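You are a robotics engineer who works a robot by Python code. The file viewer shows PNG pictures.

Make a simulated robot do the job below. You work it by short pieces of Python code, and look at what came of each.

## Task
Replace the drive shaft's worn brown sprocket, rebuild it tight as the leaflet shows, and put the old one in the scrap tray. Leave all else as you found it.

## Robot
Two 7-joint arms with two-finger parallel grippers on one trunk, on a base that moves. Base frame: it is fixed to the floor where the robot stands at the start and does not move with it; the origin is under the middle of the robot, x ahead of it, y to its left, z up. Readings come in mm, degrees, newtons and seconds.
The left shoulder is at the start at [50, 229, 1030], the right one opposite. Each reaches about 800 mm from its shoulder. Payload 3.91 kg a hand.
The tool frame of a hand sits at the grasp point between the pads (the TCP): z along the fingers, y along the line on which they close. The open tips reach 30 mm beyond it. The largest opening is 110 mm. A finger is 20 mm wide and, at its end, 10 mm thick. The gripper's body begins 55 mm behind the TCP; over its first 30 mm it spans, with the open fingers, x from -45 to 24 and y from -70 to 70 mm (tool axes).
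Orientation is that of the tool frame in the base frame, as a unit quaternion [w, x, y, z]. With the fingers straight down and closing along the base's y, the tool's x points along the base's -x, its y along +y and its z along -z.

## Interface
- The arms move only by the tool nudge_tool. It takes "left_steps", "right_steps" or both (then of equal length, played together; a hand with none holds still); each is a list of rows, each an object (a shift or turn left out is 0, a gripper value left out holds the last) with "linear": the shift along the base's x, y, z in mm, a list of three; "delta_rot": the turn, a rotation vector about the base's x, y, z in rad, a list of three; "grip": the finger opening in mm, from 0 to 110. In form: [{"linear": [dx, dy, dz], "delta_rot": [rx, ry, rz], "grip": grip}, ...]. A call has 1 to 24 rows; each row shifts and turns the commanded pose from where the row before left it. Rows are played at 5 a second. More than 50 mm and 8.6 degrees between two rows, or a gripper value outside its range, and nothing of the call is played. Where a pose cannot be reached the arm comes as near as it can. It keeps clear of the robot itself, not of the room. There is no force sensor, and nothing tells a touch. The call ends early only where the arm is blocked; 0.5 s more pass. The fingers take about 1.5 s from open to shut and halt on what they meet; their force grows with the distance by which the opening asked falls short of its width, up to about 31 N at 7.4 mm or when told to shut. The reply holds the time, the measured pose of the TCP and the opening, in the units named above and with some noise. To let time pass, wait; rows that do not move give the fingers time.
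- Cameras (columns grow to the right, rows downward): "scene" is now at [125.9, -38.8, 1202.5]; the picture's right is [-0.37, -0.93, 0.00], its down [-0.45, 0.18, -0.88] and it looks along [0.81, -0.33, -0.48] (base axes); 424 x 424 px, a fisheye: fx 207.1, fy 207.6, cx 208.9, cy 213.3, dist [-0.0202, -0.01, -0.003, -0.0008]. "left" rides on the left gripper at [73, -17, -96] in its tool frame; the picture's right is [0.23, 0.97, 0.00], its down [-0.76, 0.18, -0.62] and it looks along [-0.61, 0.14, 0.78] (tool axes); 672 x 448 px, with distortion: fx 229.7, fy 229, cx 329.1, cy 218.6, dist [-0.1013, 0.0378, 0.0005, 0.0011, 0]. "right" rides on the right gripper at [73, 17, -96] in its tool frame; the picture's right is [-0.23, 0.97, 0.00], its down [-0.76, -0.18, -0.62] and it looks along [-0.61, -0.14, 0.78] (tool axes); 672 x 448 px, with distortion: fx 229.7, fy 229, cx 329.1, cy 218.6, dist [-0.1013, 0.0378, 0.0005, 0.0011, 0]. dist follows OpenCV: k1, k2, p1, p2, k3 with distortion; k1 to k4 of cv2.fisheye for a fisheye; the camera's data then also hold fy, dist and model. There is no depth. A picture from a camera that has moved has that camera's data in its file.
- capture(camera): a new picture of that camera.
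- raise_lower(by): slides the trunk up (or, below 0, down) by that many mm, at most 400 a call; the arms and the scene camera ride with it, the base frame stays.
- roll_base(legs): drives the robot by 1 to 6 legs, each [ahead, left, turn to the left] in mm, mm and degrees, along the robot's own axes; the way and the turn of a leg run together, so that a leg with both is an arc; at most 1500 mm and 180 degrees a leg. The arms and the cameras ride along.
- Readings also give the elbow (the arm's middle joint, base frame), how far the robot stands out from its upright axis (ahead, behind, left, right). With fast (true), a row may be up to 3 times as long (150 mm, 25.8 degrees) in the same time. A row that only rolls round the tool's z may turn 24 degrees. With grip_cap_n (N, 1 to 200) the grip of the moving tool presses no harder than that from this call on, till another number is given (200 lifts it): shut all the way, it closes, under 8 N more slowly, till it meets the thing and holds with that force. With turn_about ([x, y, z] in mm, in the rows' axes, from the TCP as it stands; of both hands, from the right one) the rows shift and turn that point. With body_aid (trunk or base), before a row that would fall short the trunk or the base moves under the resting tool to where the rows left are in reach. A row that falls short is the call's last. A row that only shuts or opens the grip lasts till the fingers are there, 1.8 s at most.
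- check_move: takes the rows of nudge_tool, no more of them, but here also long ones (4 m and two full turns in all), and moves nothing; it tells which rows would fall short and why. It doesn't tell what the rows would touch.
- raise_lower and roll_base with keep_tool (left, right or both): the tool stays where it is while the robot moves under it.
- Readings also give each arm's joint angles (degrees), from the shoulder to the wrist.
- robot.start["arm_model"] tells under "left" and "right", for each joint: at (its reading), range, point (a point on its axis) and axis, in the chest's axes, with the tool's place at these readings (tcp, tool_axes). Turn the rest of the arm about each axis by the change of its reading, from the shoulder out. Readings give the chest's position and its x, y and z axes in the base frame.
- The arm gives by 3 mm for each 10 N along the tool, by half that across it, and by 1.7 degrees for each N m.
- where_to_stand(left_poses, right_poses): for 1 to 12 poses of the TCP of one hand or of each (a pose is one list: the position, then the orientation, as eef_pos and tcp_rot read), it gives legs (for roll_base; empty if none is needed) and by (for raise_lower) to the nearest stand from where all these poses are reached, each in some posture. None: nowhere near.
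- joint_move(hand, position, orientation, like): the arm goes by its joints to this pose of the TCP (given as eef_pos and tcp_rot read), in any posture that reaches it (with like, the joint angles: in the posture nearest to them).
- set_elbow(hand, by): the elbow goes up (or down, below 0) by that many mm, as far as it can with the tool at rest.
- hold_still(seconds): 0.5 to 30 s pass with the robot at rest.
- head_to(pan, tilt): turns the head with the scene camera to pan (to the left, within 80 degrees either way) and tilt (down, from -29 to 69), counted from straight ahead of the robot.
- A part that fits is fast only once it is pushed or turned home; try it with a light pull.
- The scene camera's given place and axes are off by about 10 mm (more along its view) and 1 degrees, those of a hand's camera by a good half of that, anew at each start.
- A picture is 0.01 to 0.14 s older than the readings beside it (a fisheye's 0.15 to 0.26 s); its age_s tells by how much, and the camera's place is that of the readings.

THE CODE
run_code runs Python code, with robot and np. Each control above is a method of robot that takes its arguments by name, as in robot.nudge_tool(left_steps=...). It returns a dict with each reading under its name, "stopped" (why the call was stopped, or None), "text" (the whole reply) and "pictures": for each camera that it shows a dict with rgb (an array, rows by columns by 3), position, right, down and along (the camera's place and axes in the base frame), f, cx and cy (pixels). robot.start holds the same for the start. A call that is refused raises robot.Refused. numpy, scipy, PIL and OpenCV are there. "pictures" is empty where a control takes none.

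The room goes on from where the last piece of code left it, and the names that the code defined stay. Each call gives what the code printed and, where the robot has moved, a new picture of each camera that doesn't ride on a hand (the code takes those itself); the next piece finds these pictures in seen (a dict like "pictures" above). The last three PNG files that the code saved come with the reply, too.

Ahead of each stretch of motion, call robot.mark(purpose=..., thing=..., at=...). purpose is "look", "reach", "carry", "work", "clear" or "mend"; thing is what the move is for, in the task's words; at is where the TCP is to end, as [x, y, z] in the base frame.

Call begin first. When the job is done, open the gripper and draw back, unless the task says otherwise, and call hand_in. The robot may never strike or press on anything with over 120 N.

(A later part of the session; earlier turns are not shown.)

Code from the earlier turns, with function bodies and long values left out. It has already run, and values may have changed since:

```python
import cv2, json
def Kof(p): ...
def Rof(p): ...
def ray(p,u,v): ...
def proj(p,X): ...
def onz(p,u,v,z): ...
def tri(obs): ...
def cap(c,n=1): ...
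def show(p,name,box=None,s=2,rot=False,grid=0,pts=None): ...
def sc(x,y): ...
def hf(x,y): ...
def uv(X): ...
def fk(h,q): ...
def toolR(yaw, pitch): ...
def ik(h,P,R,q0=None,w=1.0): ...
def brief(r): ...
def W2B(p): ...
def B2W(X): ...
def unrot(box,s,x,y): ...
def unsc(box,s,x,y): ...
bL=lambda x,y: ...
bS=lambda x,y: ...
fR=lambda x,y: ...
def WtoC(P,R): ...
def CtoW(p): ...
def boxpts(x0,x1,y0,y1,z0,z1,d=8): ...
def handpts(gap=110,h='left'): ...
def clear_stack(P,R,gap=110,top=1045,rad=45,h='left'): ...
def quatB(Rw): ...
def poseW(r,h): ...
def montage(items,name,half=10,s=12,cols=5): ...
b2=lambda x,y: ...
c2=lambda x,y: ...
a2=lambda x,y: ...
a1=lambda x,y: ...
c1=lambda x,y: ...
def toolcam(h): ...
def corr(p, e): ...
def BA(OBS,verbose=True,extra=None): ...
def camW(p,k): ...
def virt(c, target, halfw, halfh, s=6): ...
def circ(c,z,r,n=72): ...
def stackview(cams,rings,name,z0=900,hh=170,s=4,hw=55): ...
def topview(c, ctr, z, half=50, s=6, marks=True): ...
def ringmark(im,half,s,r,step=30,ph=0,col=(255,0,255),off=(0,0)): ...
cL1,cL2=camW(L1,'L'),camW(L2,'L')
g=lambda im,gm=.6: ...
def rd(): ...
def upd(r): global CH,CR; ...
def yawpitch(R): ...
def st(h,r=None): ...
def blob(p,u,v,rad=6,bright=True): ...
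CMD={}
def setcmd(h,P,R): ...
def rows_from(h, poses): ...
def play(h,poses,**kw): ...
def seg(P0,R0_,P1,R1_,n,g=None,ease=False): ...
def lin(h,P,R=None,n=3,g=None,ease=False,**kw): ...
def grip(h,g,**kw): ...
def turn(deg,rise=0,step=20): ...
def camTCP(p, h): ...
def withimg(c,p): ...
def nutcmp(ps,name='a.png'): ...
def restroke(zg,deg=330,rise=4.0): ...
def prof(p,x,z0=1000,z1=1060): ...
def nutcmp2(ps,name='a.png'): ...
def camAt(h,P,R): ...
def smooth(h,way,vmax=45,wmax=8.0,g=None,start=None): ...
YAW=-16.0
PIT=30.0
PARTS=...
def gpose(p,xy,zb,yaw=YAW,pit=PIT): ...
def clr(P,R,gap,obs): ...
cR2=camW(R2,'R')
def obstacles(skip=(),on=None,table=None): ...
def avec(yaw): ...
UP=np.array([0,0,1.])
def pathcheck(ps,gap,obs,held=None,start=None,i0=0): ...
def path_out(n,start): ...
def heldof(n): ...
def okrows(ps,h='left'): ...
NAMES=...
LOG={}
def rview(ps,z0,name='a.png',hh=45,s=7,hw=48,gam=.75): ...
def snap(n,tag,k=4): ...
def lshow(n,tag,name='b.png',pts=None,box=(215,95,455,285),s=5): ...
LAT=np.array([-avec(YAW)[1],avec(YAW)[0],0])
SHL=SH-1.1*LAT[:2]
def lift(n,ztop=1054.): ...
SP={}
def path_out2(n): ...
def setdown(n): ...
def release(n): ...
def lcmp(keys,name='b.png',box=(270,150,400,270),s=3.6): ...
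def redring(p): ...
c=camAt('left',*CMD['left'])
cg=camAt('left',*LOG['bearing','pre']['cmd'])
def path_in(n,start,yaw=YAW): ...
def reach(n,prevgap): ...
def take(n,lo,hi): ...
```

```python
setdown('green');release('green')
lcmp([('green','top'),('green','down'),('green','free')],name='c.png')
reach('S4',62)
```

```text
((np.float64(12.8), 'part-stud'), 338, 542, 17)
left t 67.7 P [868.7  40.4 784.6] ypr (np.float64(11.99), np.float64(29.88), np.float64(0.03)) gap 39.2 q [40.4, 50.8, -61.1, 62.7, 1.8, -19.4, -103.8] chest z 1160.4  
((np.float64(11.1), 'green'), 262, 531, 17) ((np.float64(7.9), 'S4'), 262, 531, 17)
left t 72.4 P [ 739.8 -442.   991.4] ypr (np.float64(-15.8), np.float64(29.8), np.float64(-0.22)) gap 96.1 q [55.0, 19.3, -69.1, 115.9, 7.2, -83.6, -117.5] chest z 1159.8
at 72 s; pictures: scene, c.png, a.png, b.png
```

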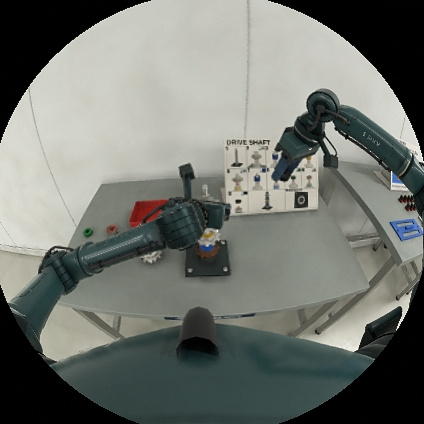

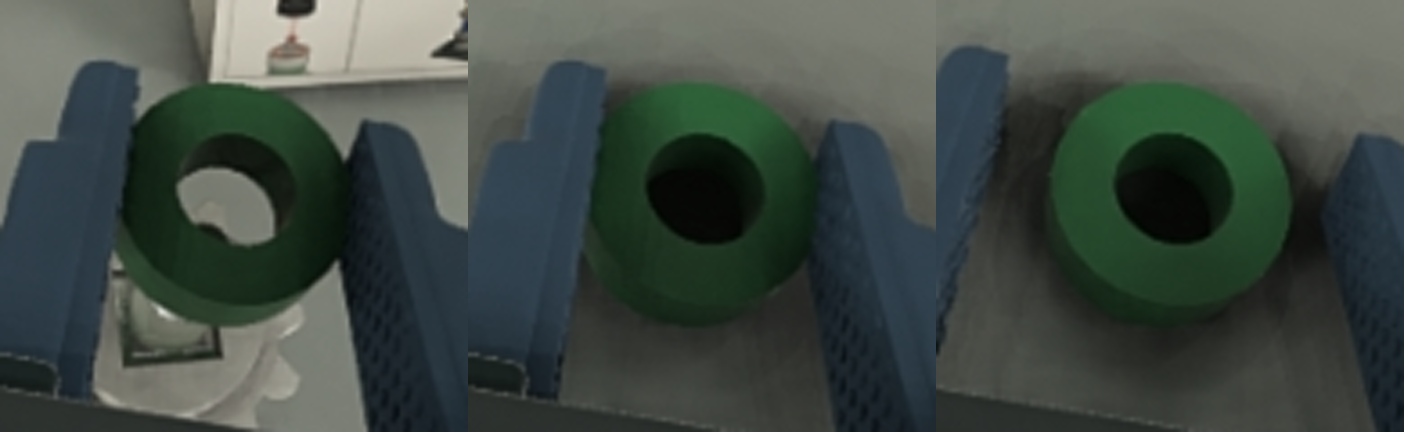

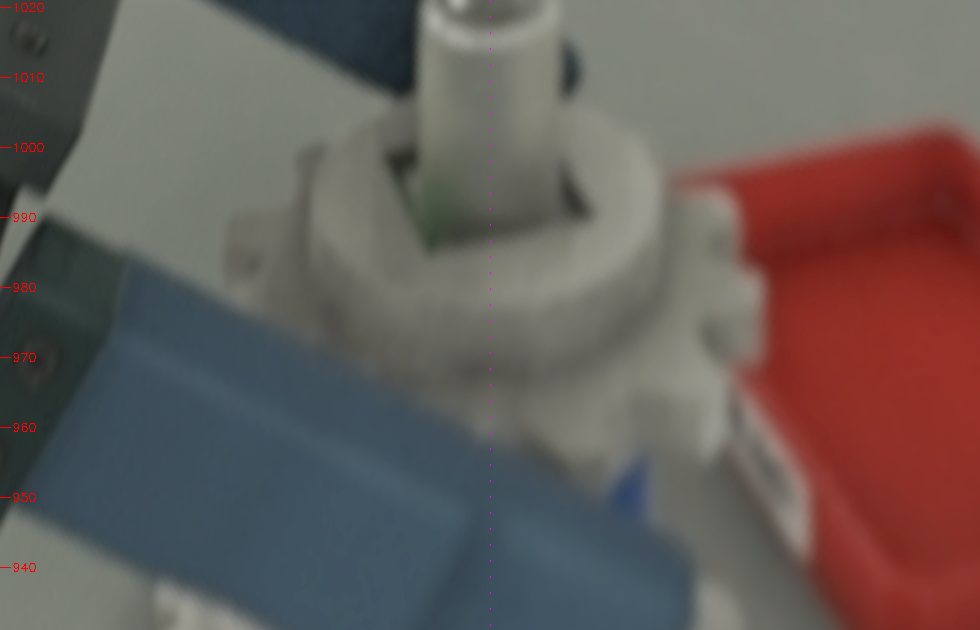

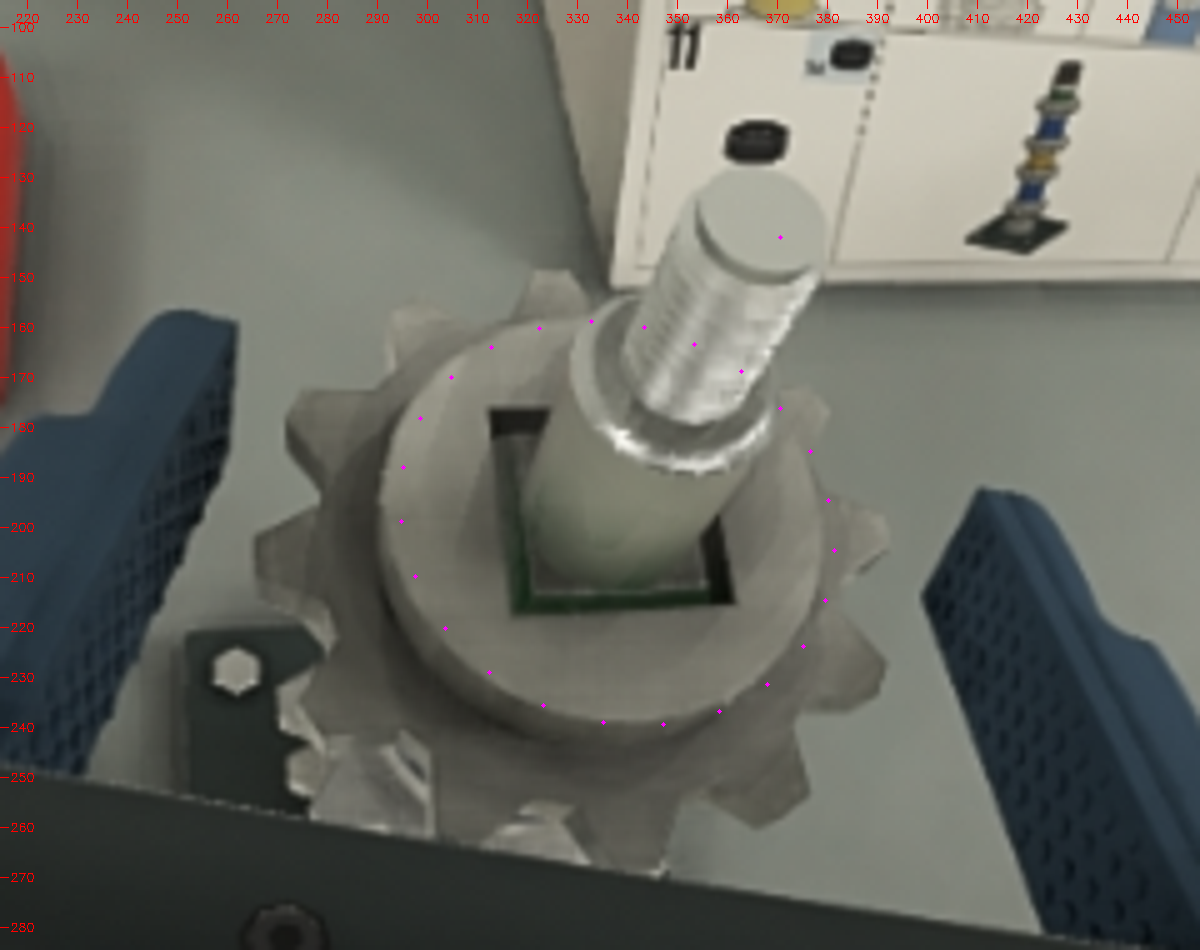

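```python
def off(u,v,z,yaw=YAW):
    X=onz(camAt('left',*CMD['left']),u,v,z);a=avec(yaw);l=np.array([-a[1],a[0],0]);d=X-np.r_[SHL,z];return round(d@a,2),round(d@l,2)
print(off(366.5,138.5,1042))
c=camAt('left',*CMD['left']);Xs=np.array([onz(c,*x,994.3) for x in [(312.3,176),(317,217.5),(361.6,215.3)]]);print(Xs,(Xs[0]+Xs[2])/2-np.r_[SHL,0]);print(np.degrees(np.arctan2(*(Xs[0]-Xs[1])[1::-1])),np.degrees(np.arctan2(*(Xs[1]-Xs[2])[1::-1])))
def take(n,lo,hi,lat=0.):
    P,R=CMD['left'];robot.mark(purpose='reach',thing=NAMES[n],at=W2B(P).tolist())
    if abs(lat)>.4: play('left',[(P+lat*LAT,R,PARTS[n]['op']-6),(P+lat*LAT,R,0)])
    else: grip('left',0)
    st('left');snap(n,'grip');gp=rd()['left_finger_gap']
    if not lo<gp<hi:
        print('unexpected gap',gp);lshow(n,'grip');rview([LOG[n,'grip']['R']],PARTS[n]['zb']+10,hw=70);return
    L,R=lift(n);rview([R],1030,hw=70,hh=70,s=6);lcmp([(n,'pre'),(n,'grip'),(n,'top')],box=(255,135,415,280),s=3)
take('S4',68,80,lat=1.5)
```

```text
(np.float64(1.15), np.float64(1.67))
[[ 765.224 -430.511  994.3  ]
 [ 740.119 -429.899  994.3  ]
 [ 739.512 -454.995  994.3  ]] [  0.671   1.605 994.3  ]
-1.3949743630516238 88.61429791522426
left t 73.6 P [ 740.3 -440.5  992.2] ypr (np.float64(-15.8), np.float64(29.8), np.float64(-0.22)) gap 74.1 q [54.9, 19.8, -69.0, 116.1, 7.4, -83.4, -117.5] chest z 1159.8  
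left t 74.8 P [ 737.9 -439.6 1081.4] ypr (np.float64(-15.9), np.float64(29.9), np.float64(-0.28)) gap 74.1 q [64.6, 16.6, -61.9, 118.2, 18.5, -93.3, -121.2] chest z 1159.8
at 75 s; pictures: scene, a.png, b.png
```

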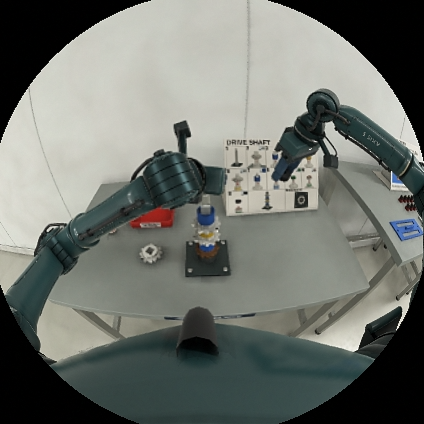

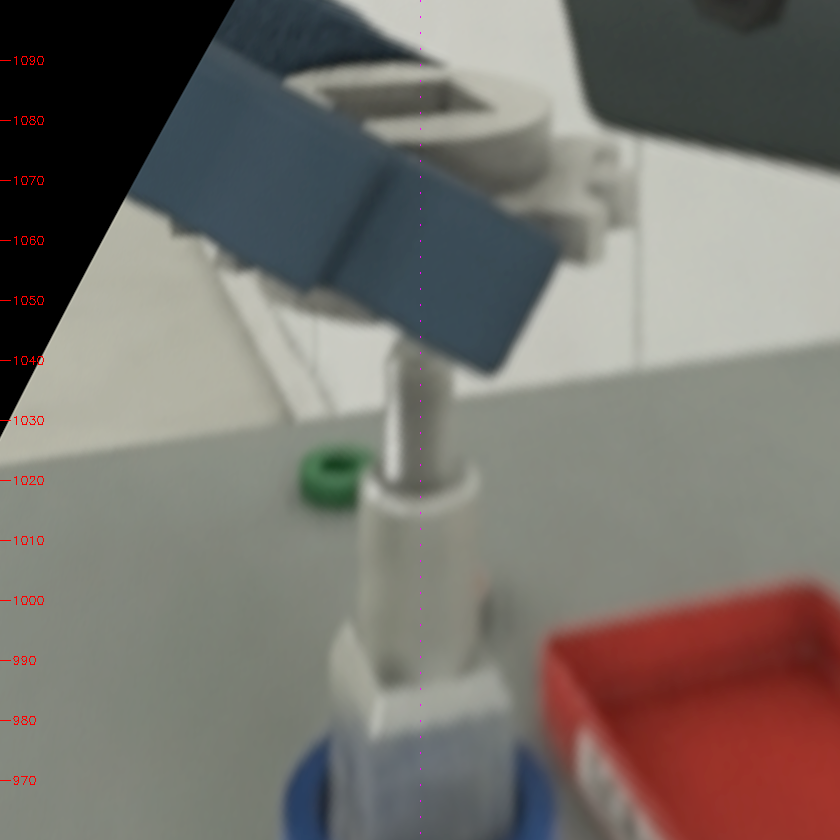

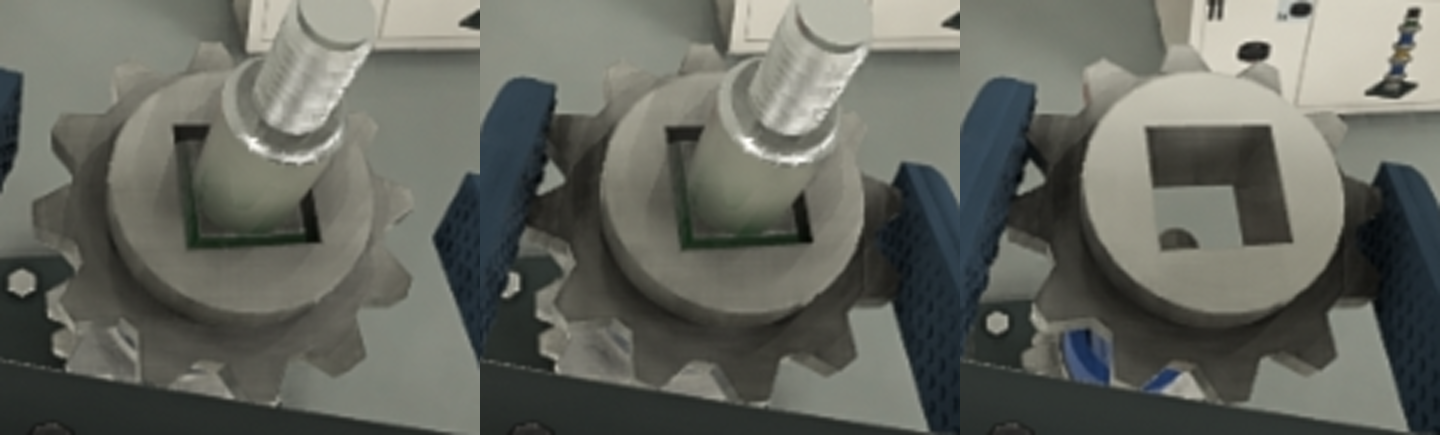

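```python
setdown('S4');release('S4')
lcmp([('S4','top'),('S4','down'),('S4','free')],name='c.png',box=(255,135,415,280),s=3)
reach('blue2',96)
```

```text
((np.float64(12.8), 'part-stud'), 319, 489, 17)
left t 78.8 P [795.2  42.  784.8] ypr (np.float64(12.09), np.float64(29.89), np.float64(0.09)) gap 74.1 q [18.8, 58.6, -42.2, 81.8, -4.4, -24.8, -102.5] chest z 1159.3  
((np.float64(5.2), 'S3'), 270, 476, 16) ((np.float64(8.9), 'blue2'), 270, 476, 16)
left t 83.2 P [ 741.6 -440.6  960.3] ypr (np.float64(-15.96), np.float64(30.05), np.float64(-0.17)) gap 66.4 q [41.5, 15.9, -60.3, 113.9, -1.0, -79.8, -127.5] chest z 1159.8
at 83 s; pictures: scene, c.png, a.png, b.png
```

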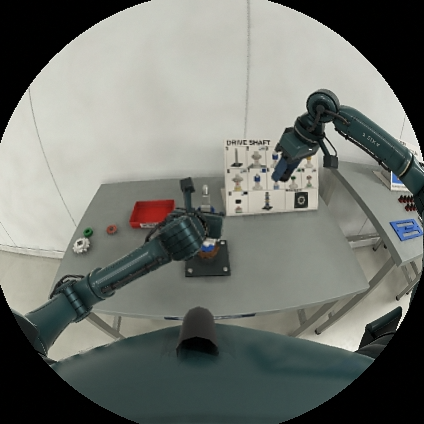

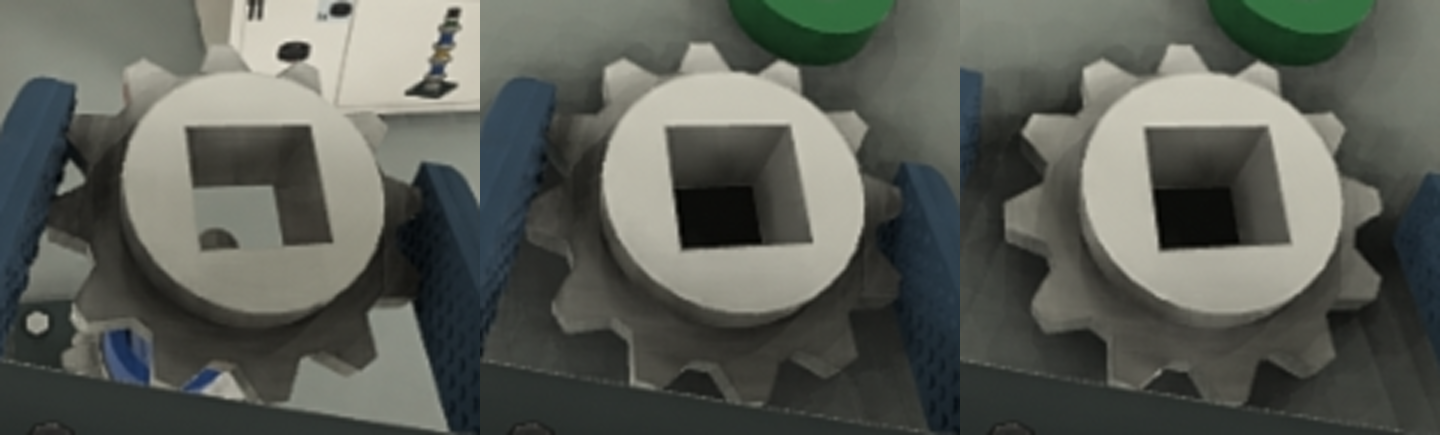

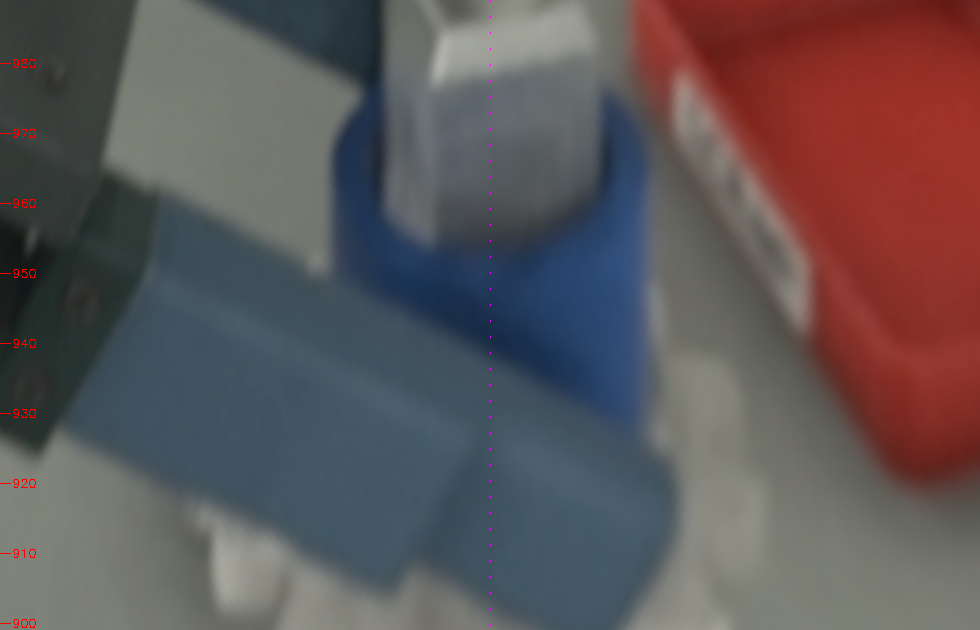

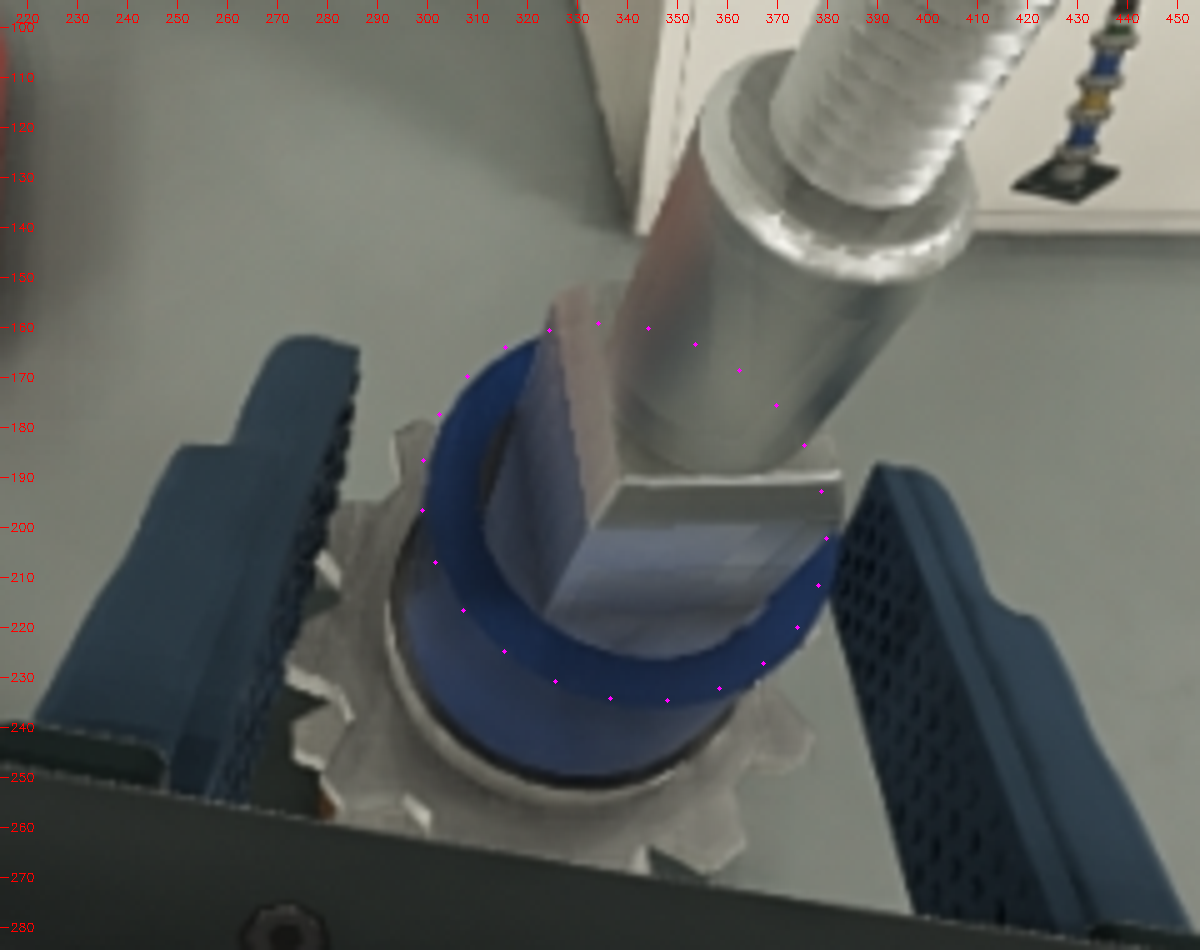

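```python
take('blue2',41,48,lat=-0.5);print(rd()['left_elbow'])
```

```text
left t 84.6 P [ 740.8 -441.2  960.9] ypr (np.float64(-15.82), np.float64(29.88), np.float64(0.04)) gap 43.4 q [41.4, 16.0, -60.4, 114.1, -1.1, -79.8, -127.4] chest z 1159.8  
left t 86.0 P [ 738.9 -441.1 1082.1] ypr (np.float64(-15.86), np.float64(30.05), np.float64(-0.11)) gap 43.4 q [54.7, 10.0, -51.8, 117.7, 11.0, -96.1, -133.1] chest z 1159.3  
[571.5, -67.3, 991.8]
at 86 s; pictures: scene, a.png, b.png
```

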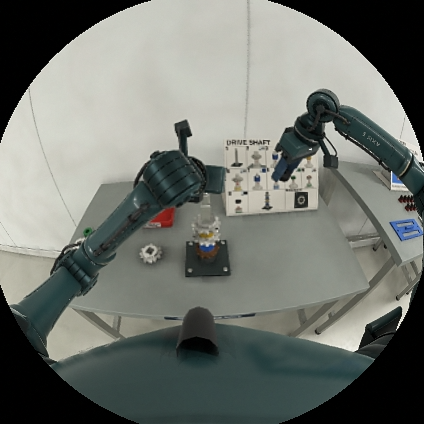

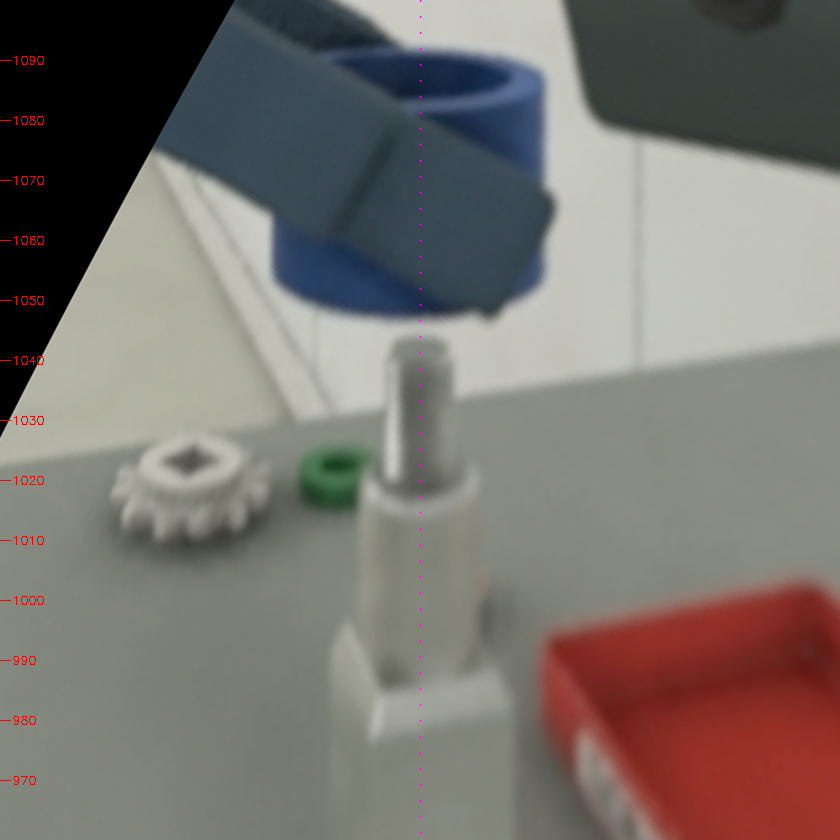

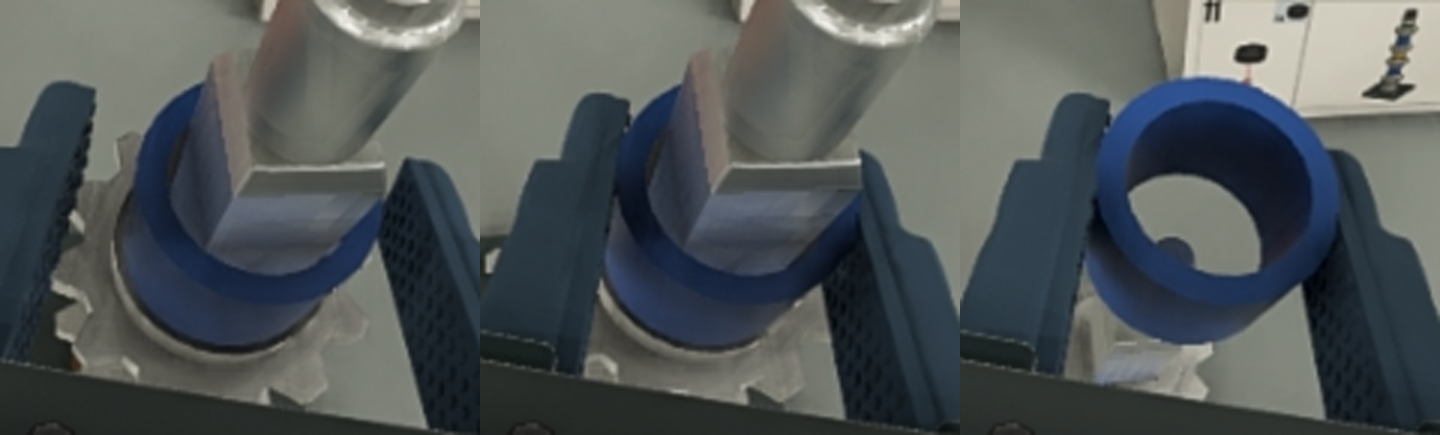

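```python
setdown('blue2');print(B2W(rd()['left_elbow']));release('blue2')
lcmp([('blue2','top'),('blue2','down'),('blue2','free')],name='c.png',box=(255,135,415,280),s=3)
reach('S3',66);print(B2W(rd()['left_elbow']))
```

```text
((np.float64(12.8), 'part-stud'), 330, 462, 15)
left t 89.4 P [807.7 -75.5 786.6] ypr (np.float64(2.23), np.float64(29.91), np.float64(0.01)) gap 43.4 q [12.7, 43.1, -28.4, 88.9, 4.1, -30.2, -132.5] chest z 1159.3  
[361.648   4.024 937.4  ]
((np.float64(10.0), 'blue2'), 281, 449, 14) ((np.float64(7.9), 'S3'), 281, 449, 14)
left t 93.5 P [ 740.3 -438.4  933.3] ypr (np.float64(-15.76), np.float64(29.79), np.float64(-0.07)) gap 96.6 q [27.5, 9.8, -50.0, 112.2, -9.1, -74.1, -139.6] chest z 1159.5  
[ 445.23  -162.236  891.4  ]
at 93 s; pictures: scene, c.png, a.png, b.png
```

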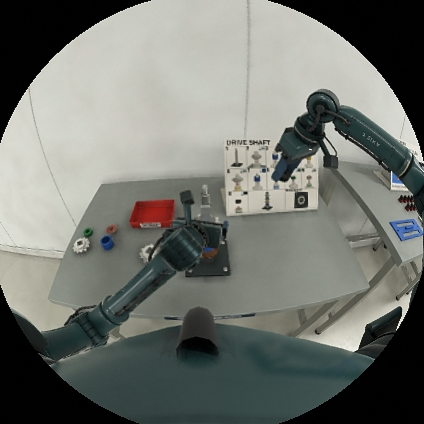

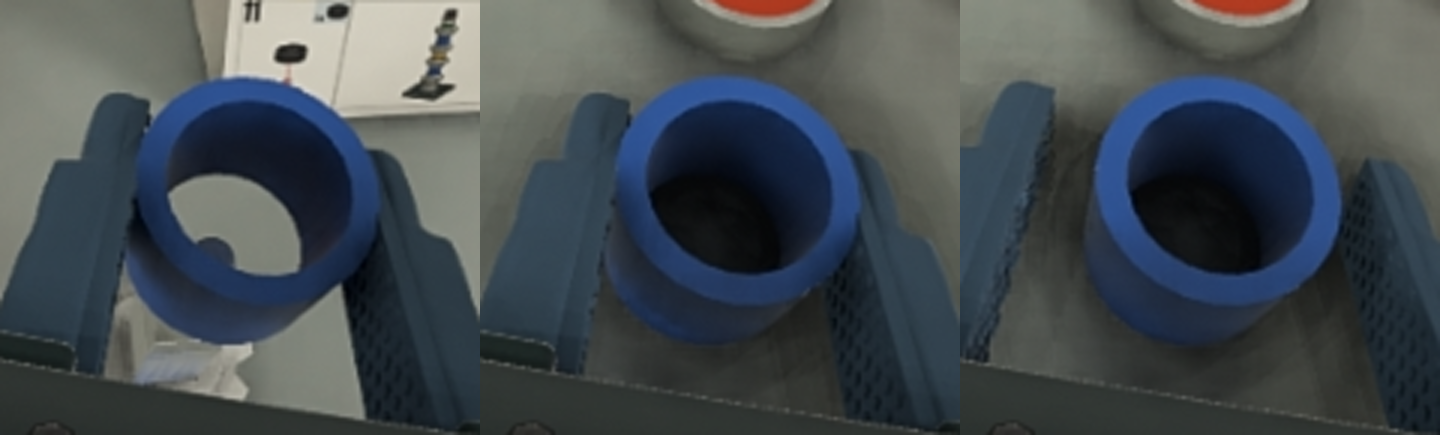

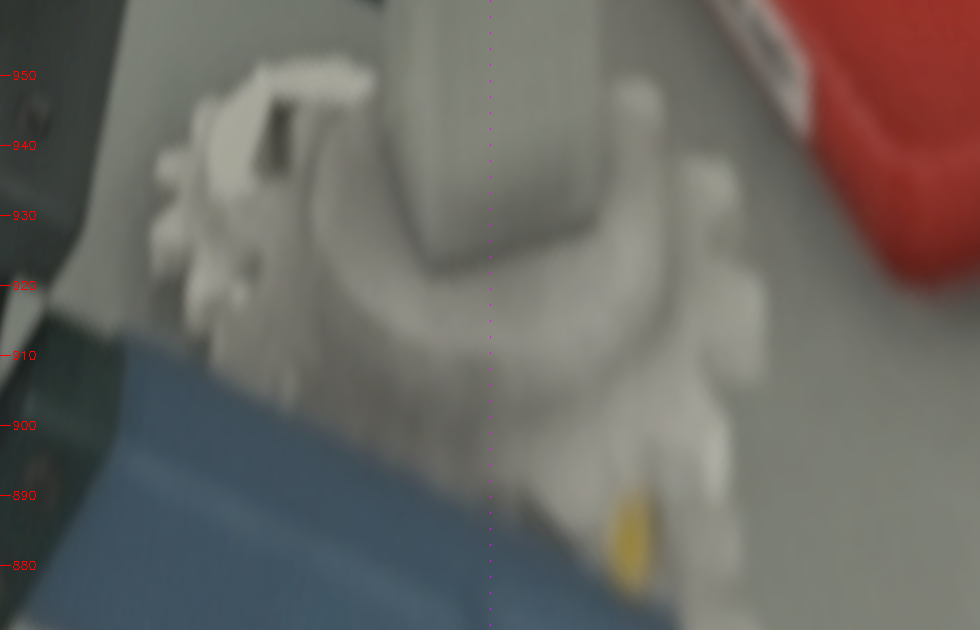

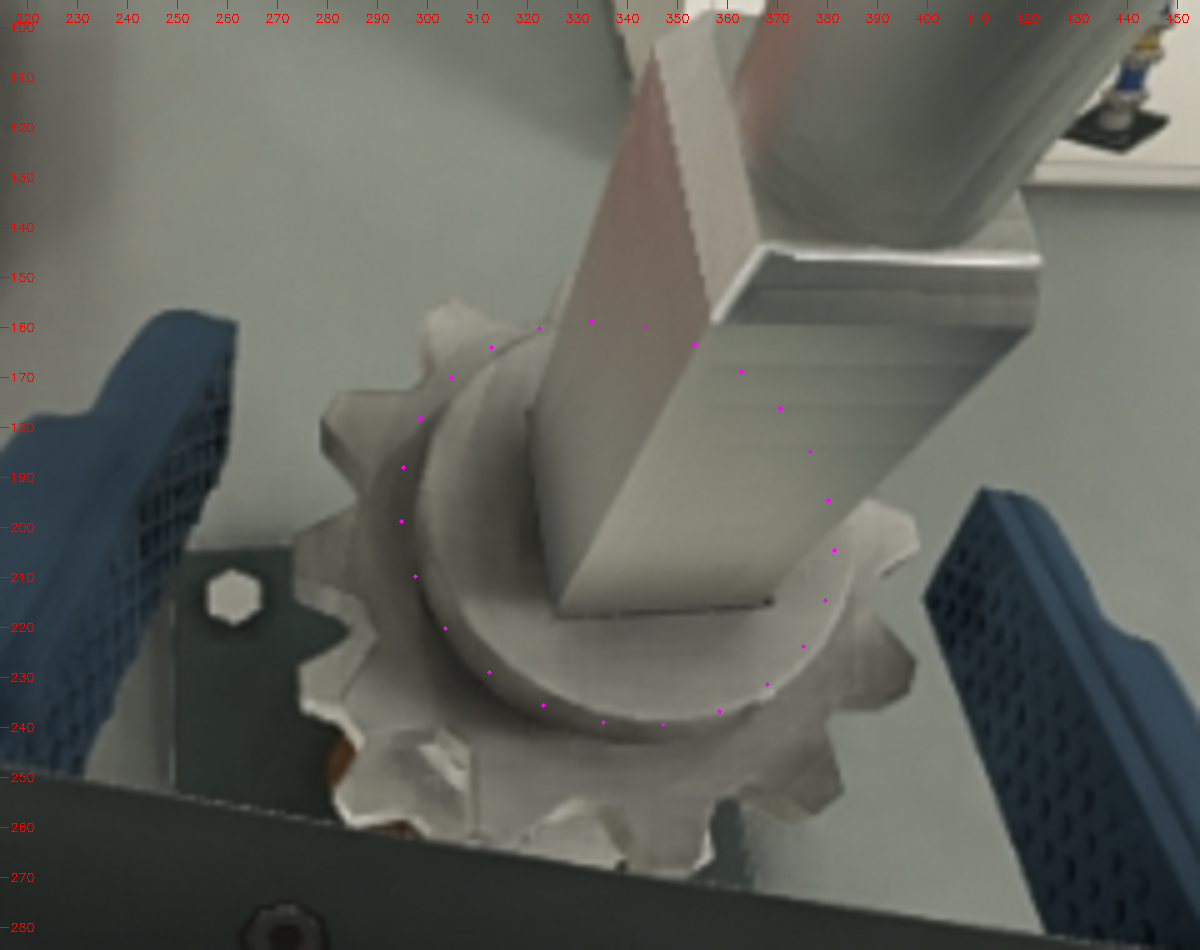

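```python
take('S3',68,80,lat=-2.0);print(B2W(rd()['left_elbow']))
```

```text
left t 94.6 P [ 738.7 -441.8  932. ] ypr (np.float64(-15.76), np.float64(29.79), np.float64(-0.07)) gap 74.1 q [27.5, 9.5, -50.4, 112.1, -9.6, -74.3, -139.4] chest z 1159.5  
left t 96.2 P [ 737.6 -443.9 1081. ] ypr (np.float64(-15.7), np.float64(30.05), np.float64(-0.15)) gap 74.0 q [44.6, 0.6, -43.0, 117.6, 0.7, -97.6, -146.4] chest z 1160.7  
[ 523.938 -211.603  949.8  ]
at 96 s; pictures: scene, a.png, b.png
```

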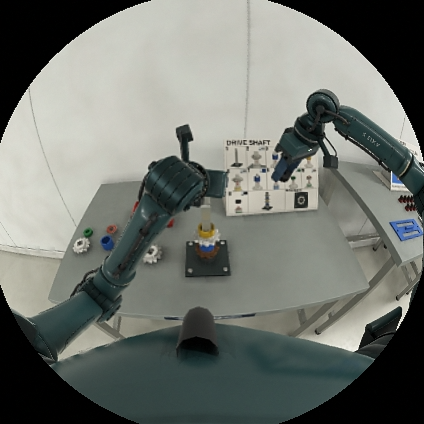

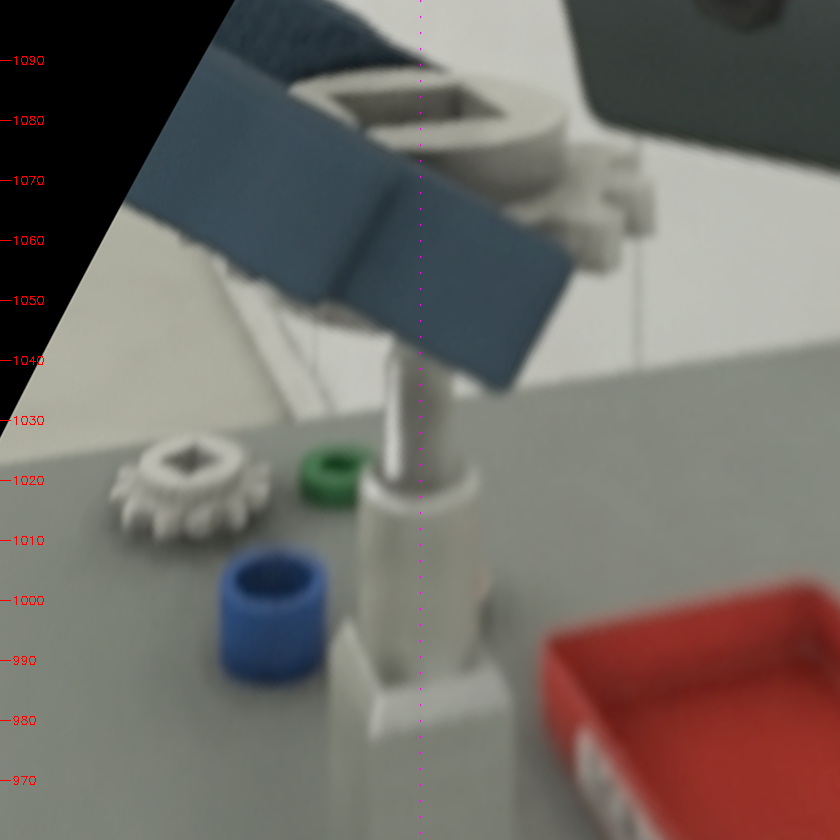

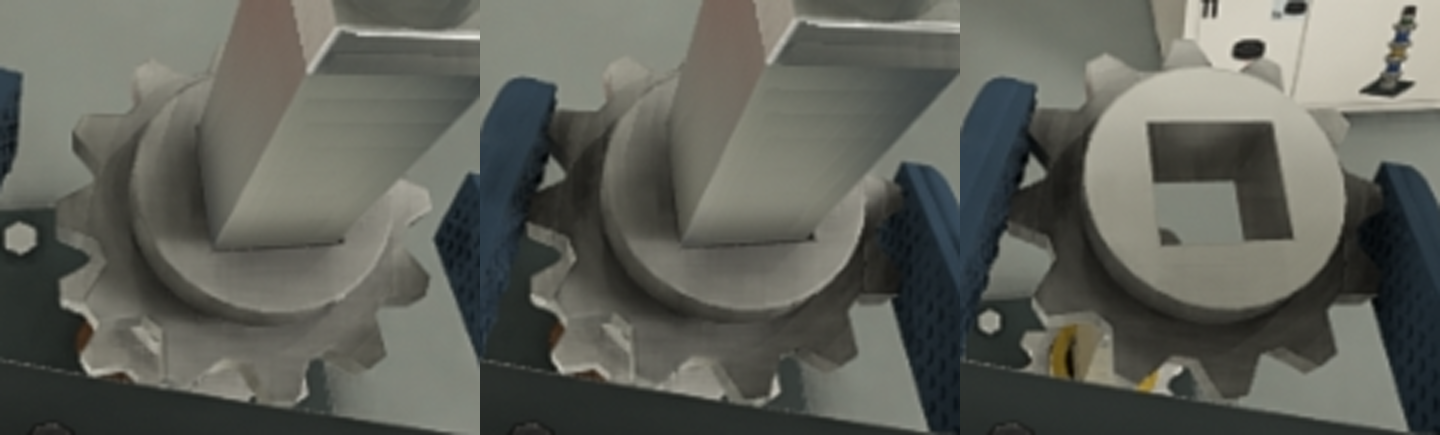

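```python
r=upd(robot.set_elbow(hand='left',by=220));st('left');print(B2W(r['left_elbow']))
setdown('S3');print(B2W(rd()['left_elbow']));release('S3')
lcmp([('S3','top'),('S3','down'),('S3','free')],name='c.png',box=(255,135,415,280),s=3)
reach('yellow',96);print(B2W(rd()['left_elbow']))
```

```text
left t 98.0 P [ 738.1 -443.6 1080.8] ypr (np.float64(-15.81), np.float64(29.78), np.float64(0.03)) gap 74.0 q [90.2, 22.7, -86.8, 117.6, 32.4, -82.0, -97.9] chest z 1158.7  
[ 587.013  -97.804 1162.9  ]
((np.float64(12.0), 'part-S4'), 282, 431, 17)
left t 102.1 P [707.9  46.2 783.4] ypr (np.float64(12.03), np.float64(29.91), np.float64(0.19)) gap 74.0 q [50.1, 76.3, -99.9, 96.7, -31.6, -36.4, -51.3] chest z 1162.0  
[ 360.06    96.818 1101.7  ]
((np.float64(3.5), 'S2'), 285, 418, 16) ((np.float64(8.9), 'yellow'), 285, 418, 16)
left t 106.5 P [ 736.6 -440.4  914.2] ypr (np.float64(-15.96), np.float64(30.05), np.float64(-0.17)) gap 66.0 q [66.6, 22.8, -94.8, 110.7, 4.8, -74.0, -93.8] chest z 1160.0  
[ 561.92   -99.196 1040.6  ]
at 106 s; pictures: scene, c.png, a.png, b.png
```

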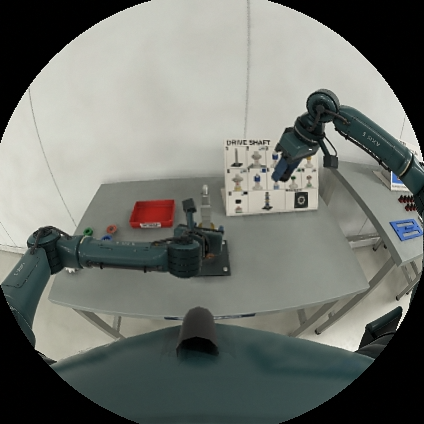

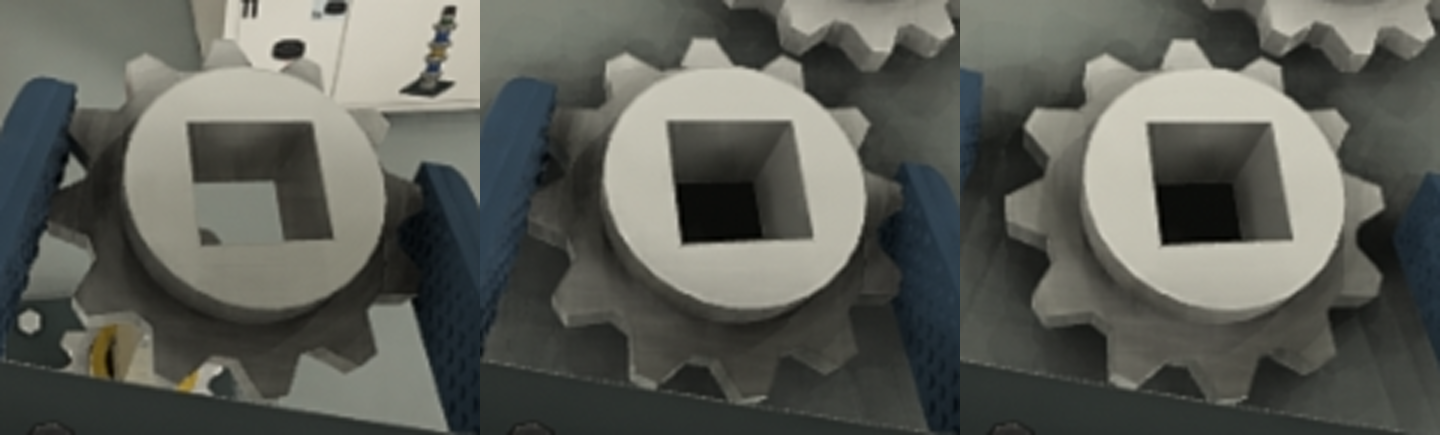

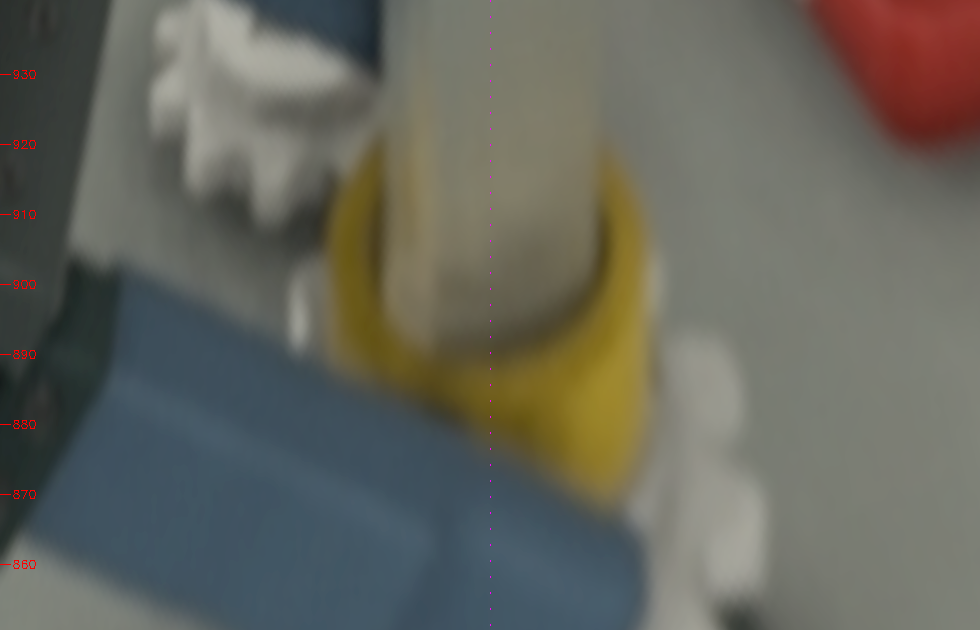

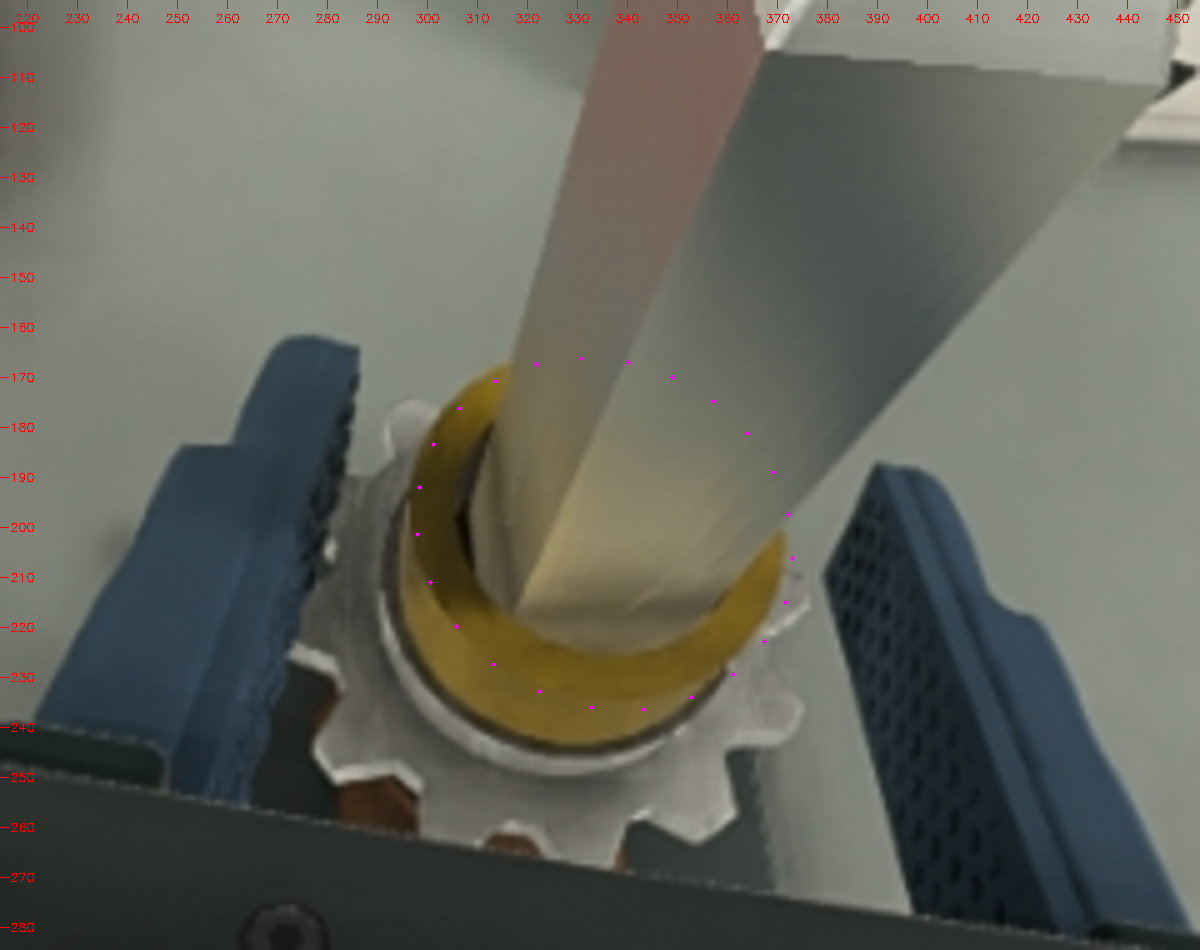

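```python
take('yellow',41,47,lat=0.5)
```

```text
left t 107.9 P [ 736.7 -441.   913.6] ypr (np.float64(-15.96), np.float64(30.05), np.float64(-0.17)) gap 43.4 q [66.6, 22.9, -94.8, 110.9, 4.8, -73.9, -93.9] chest z 1160.0  
left t 109.7 P [ 738.5 -437.5 1080.6] ypr (np.float64(-15.96), np.float64(30.15), np.float64(-0.16)) gap 43.3 q [83.2, 23.3, -80.1, 118.5, 29.5, -85.1, -103.9] chest z 1160.0
at 110 s; pictures: scene, a.png, b.png
```

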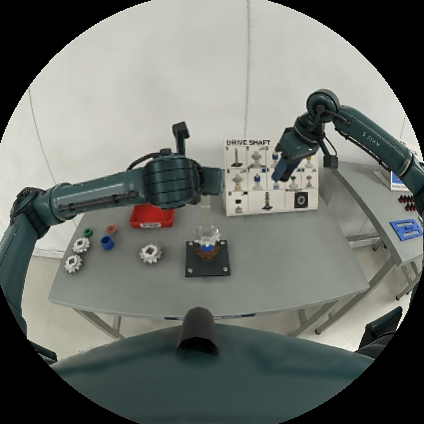

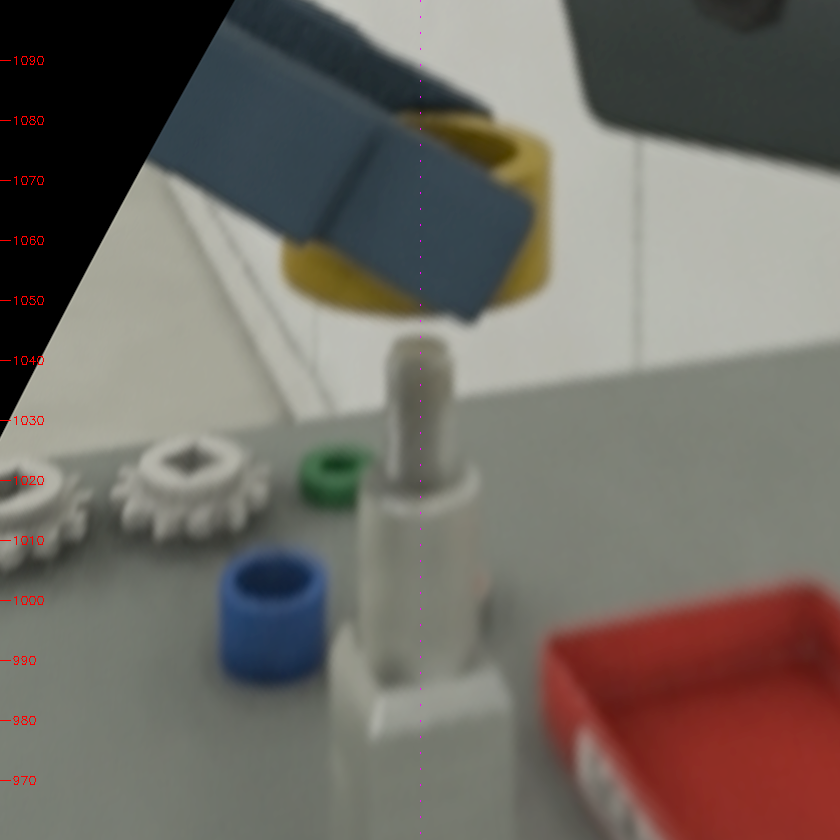

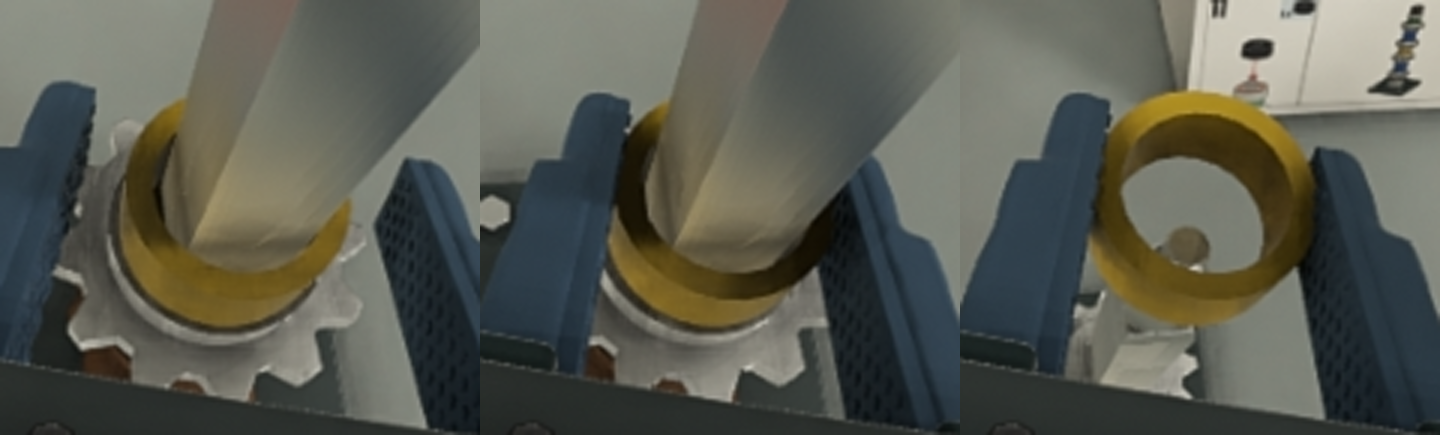

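```python
setdown('yellow');release('yellow')
lcmp([('yellow','top'),('yellow','down'),('yellow','free')],name='c.png',box=(255,135,415,280),s=3)
reach('S2',66);print(B2W(rd()['left_elbow']))
```

```text
((np.float64(12.9), 'part-stud'), 295, 409, 14)
left t 112.9 P [731.1 -72.4 785.4] ypr (np.float64(0.06), np.float64(30.19), np.float64(0.06)) gap 43.3 q [41.3, 68.4, -86.0, 103.2, -24.9, -37.2, -71.0] chest z 1160.3  
((np.float64(10.0), 'yellow'), 300, 395, 13) ((np.float64(7.9), 'S2'), 300, 395, 13)
left t 116.8 P [ 742.  -440.8  881.9] ypr (np.float64(-15.93), np.float64(30.03), np.float64(0.24)) gap 96.0 q [55.4, 22.6, -87.3, 106.7, -2.0, -70.3, -100.3] chest z 1159.7  
[ 533.769 -100.674  994.4  ]
at 117 s; pictures: scene, c.png, a.png, b.png
```

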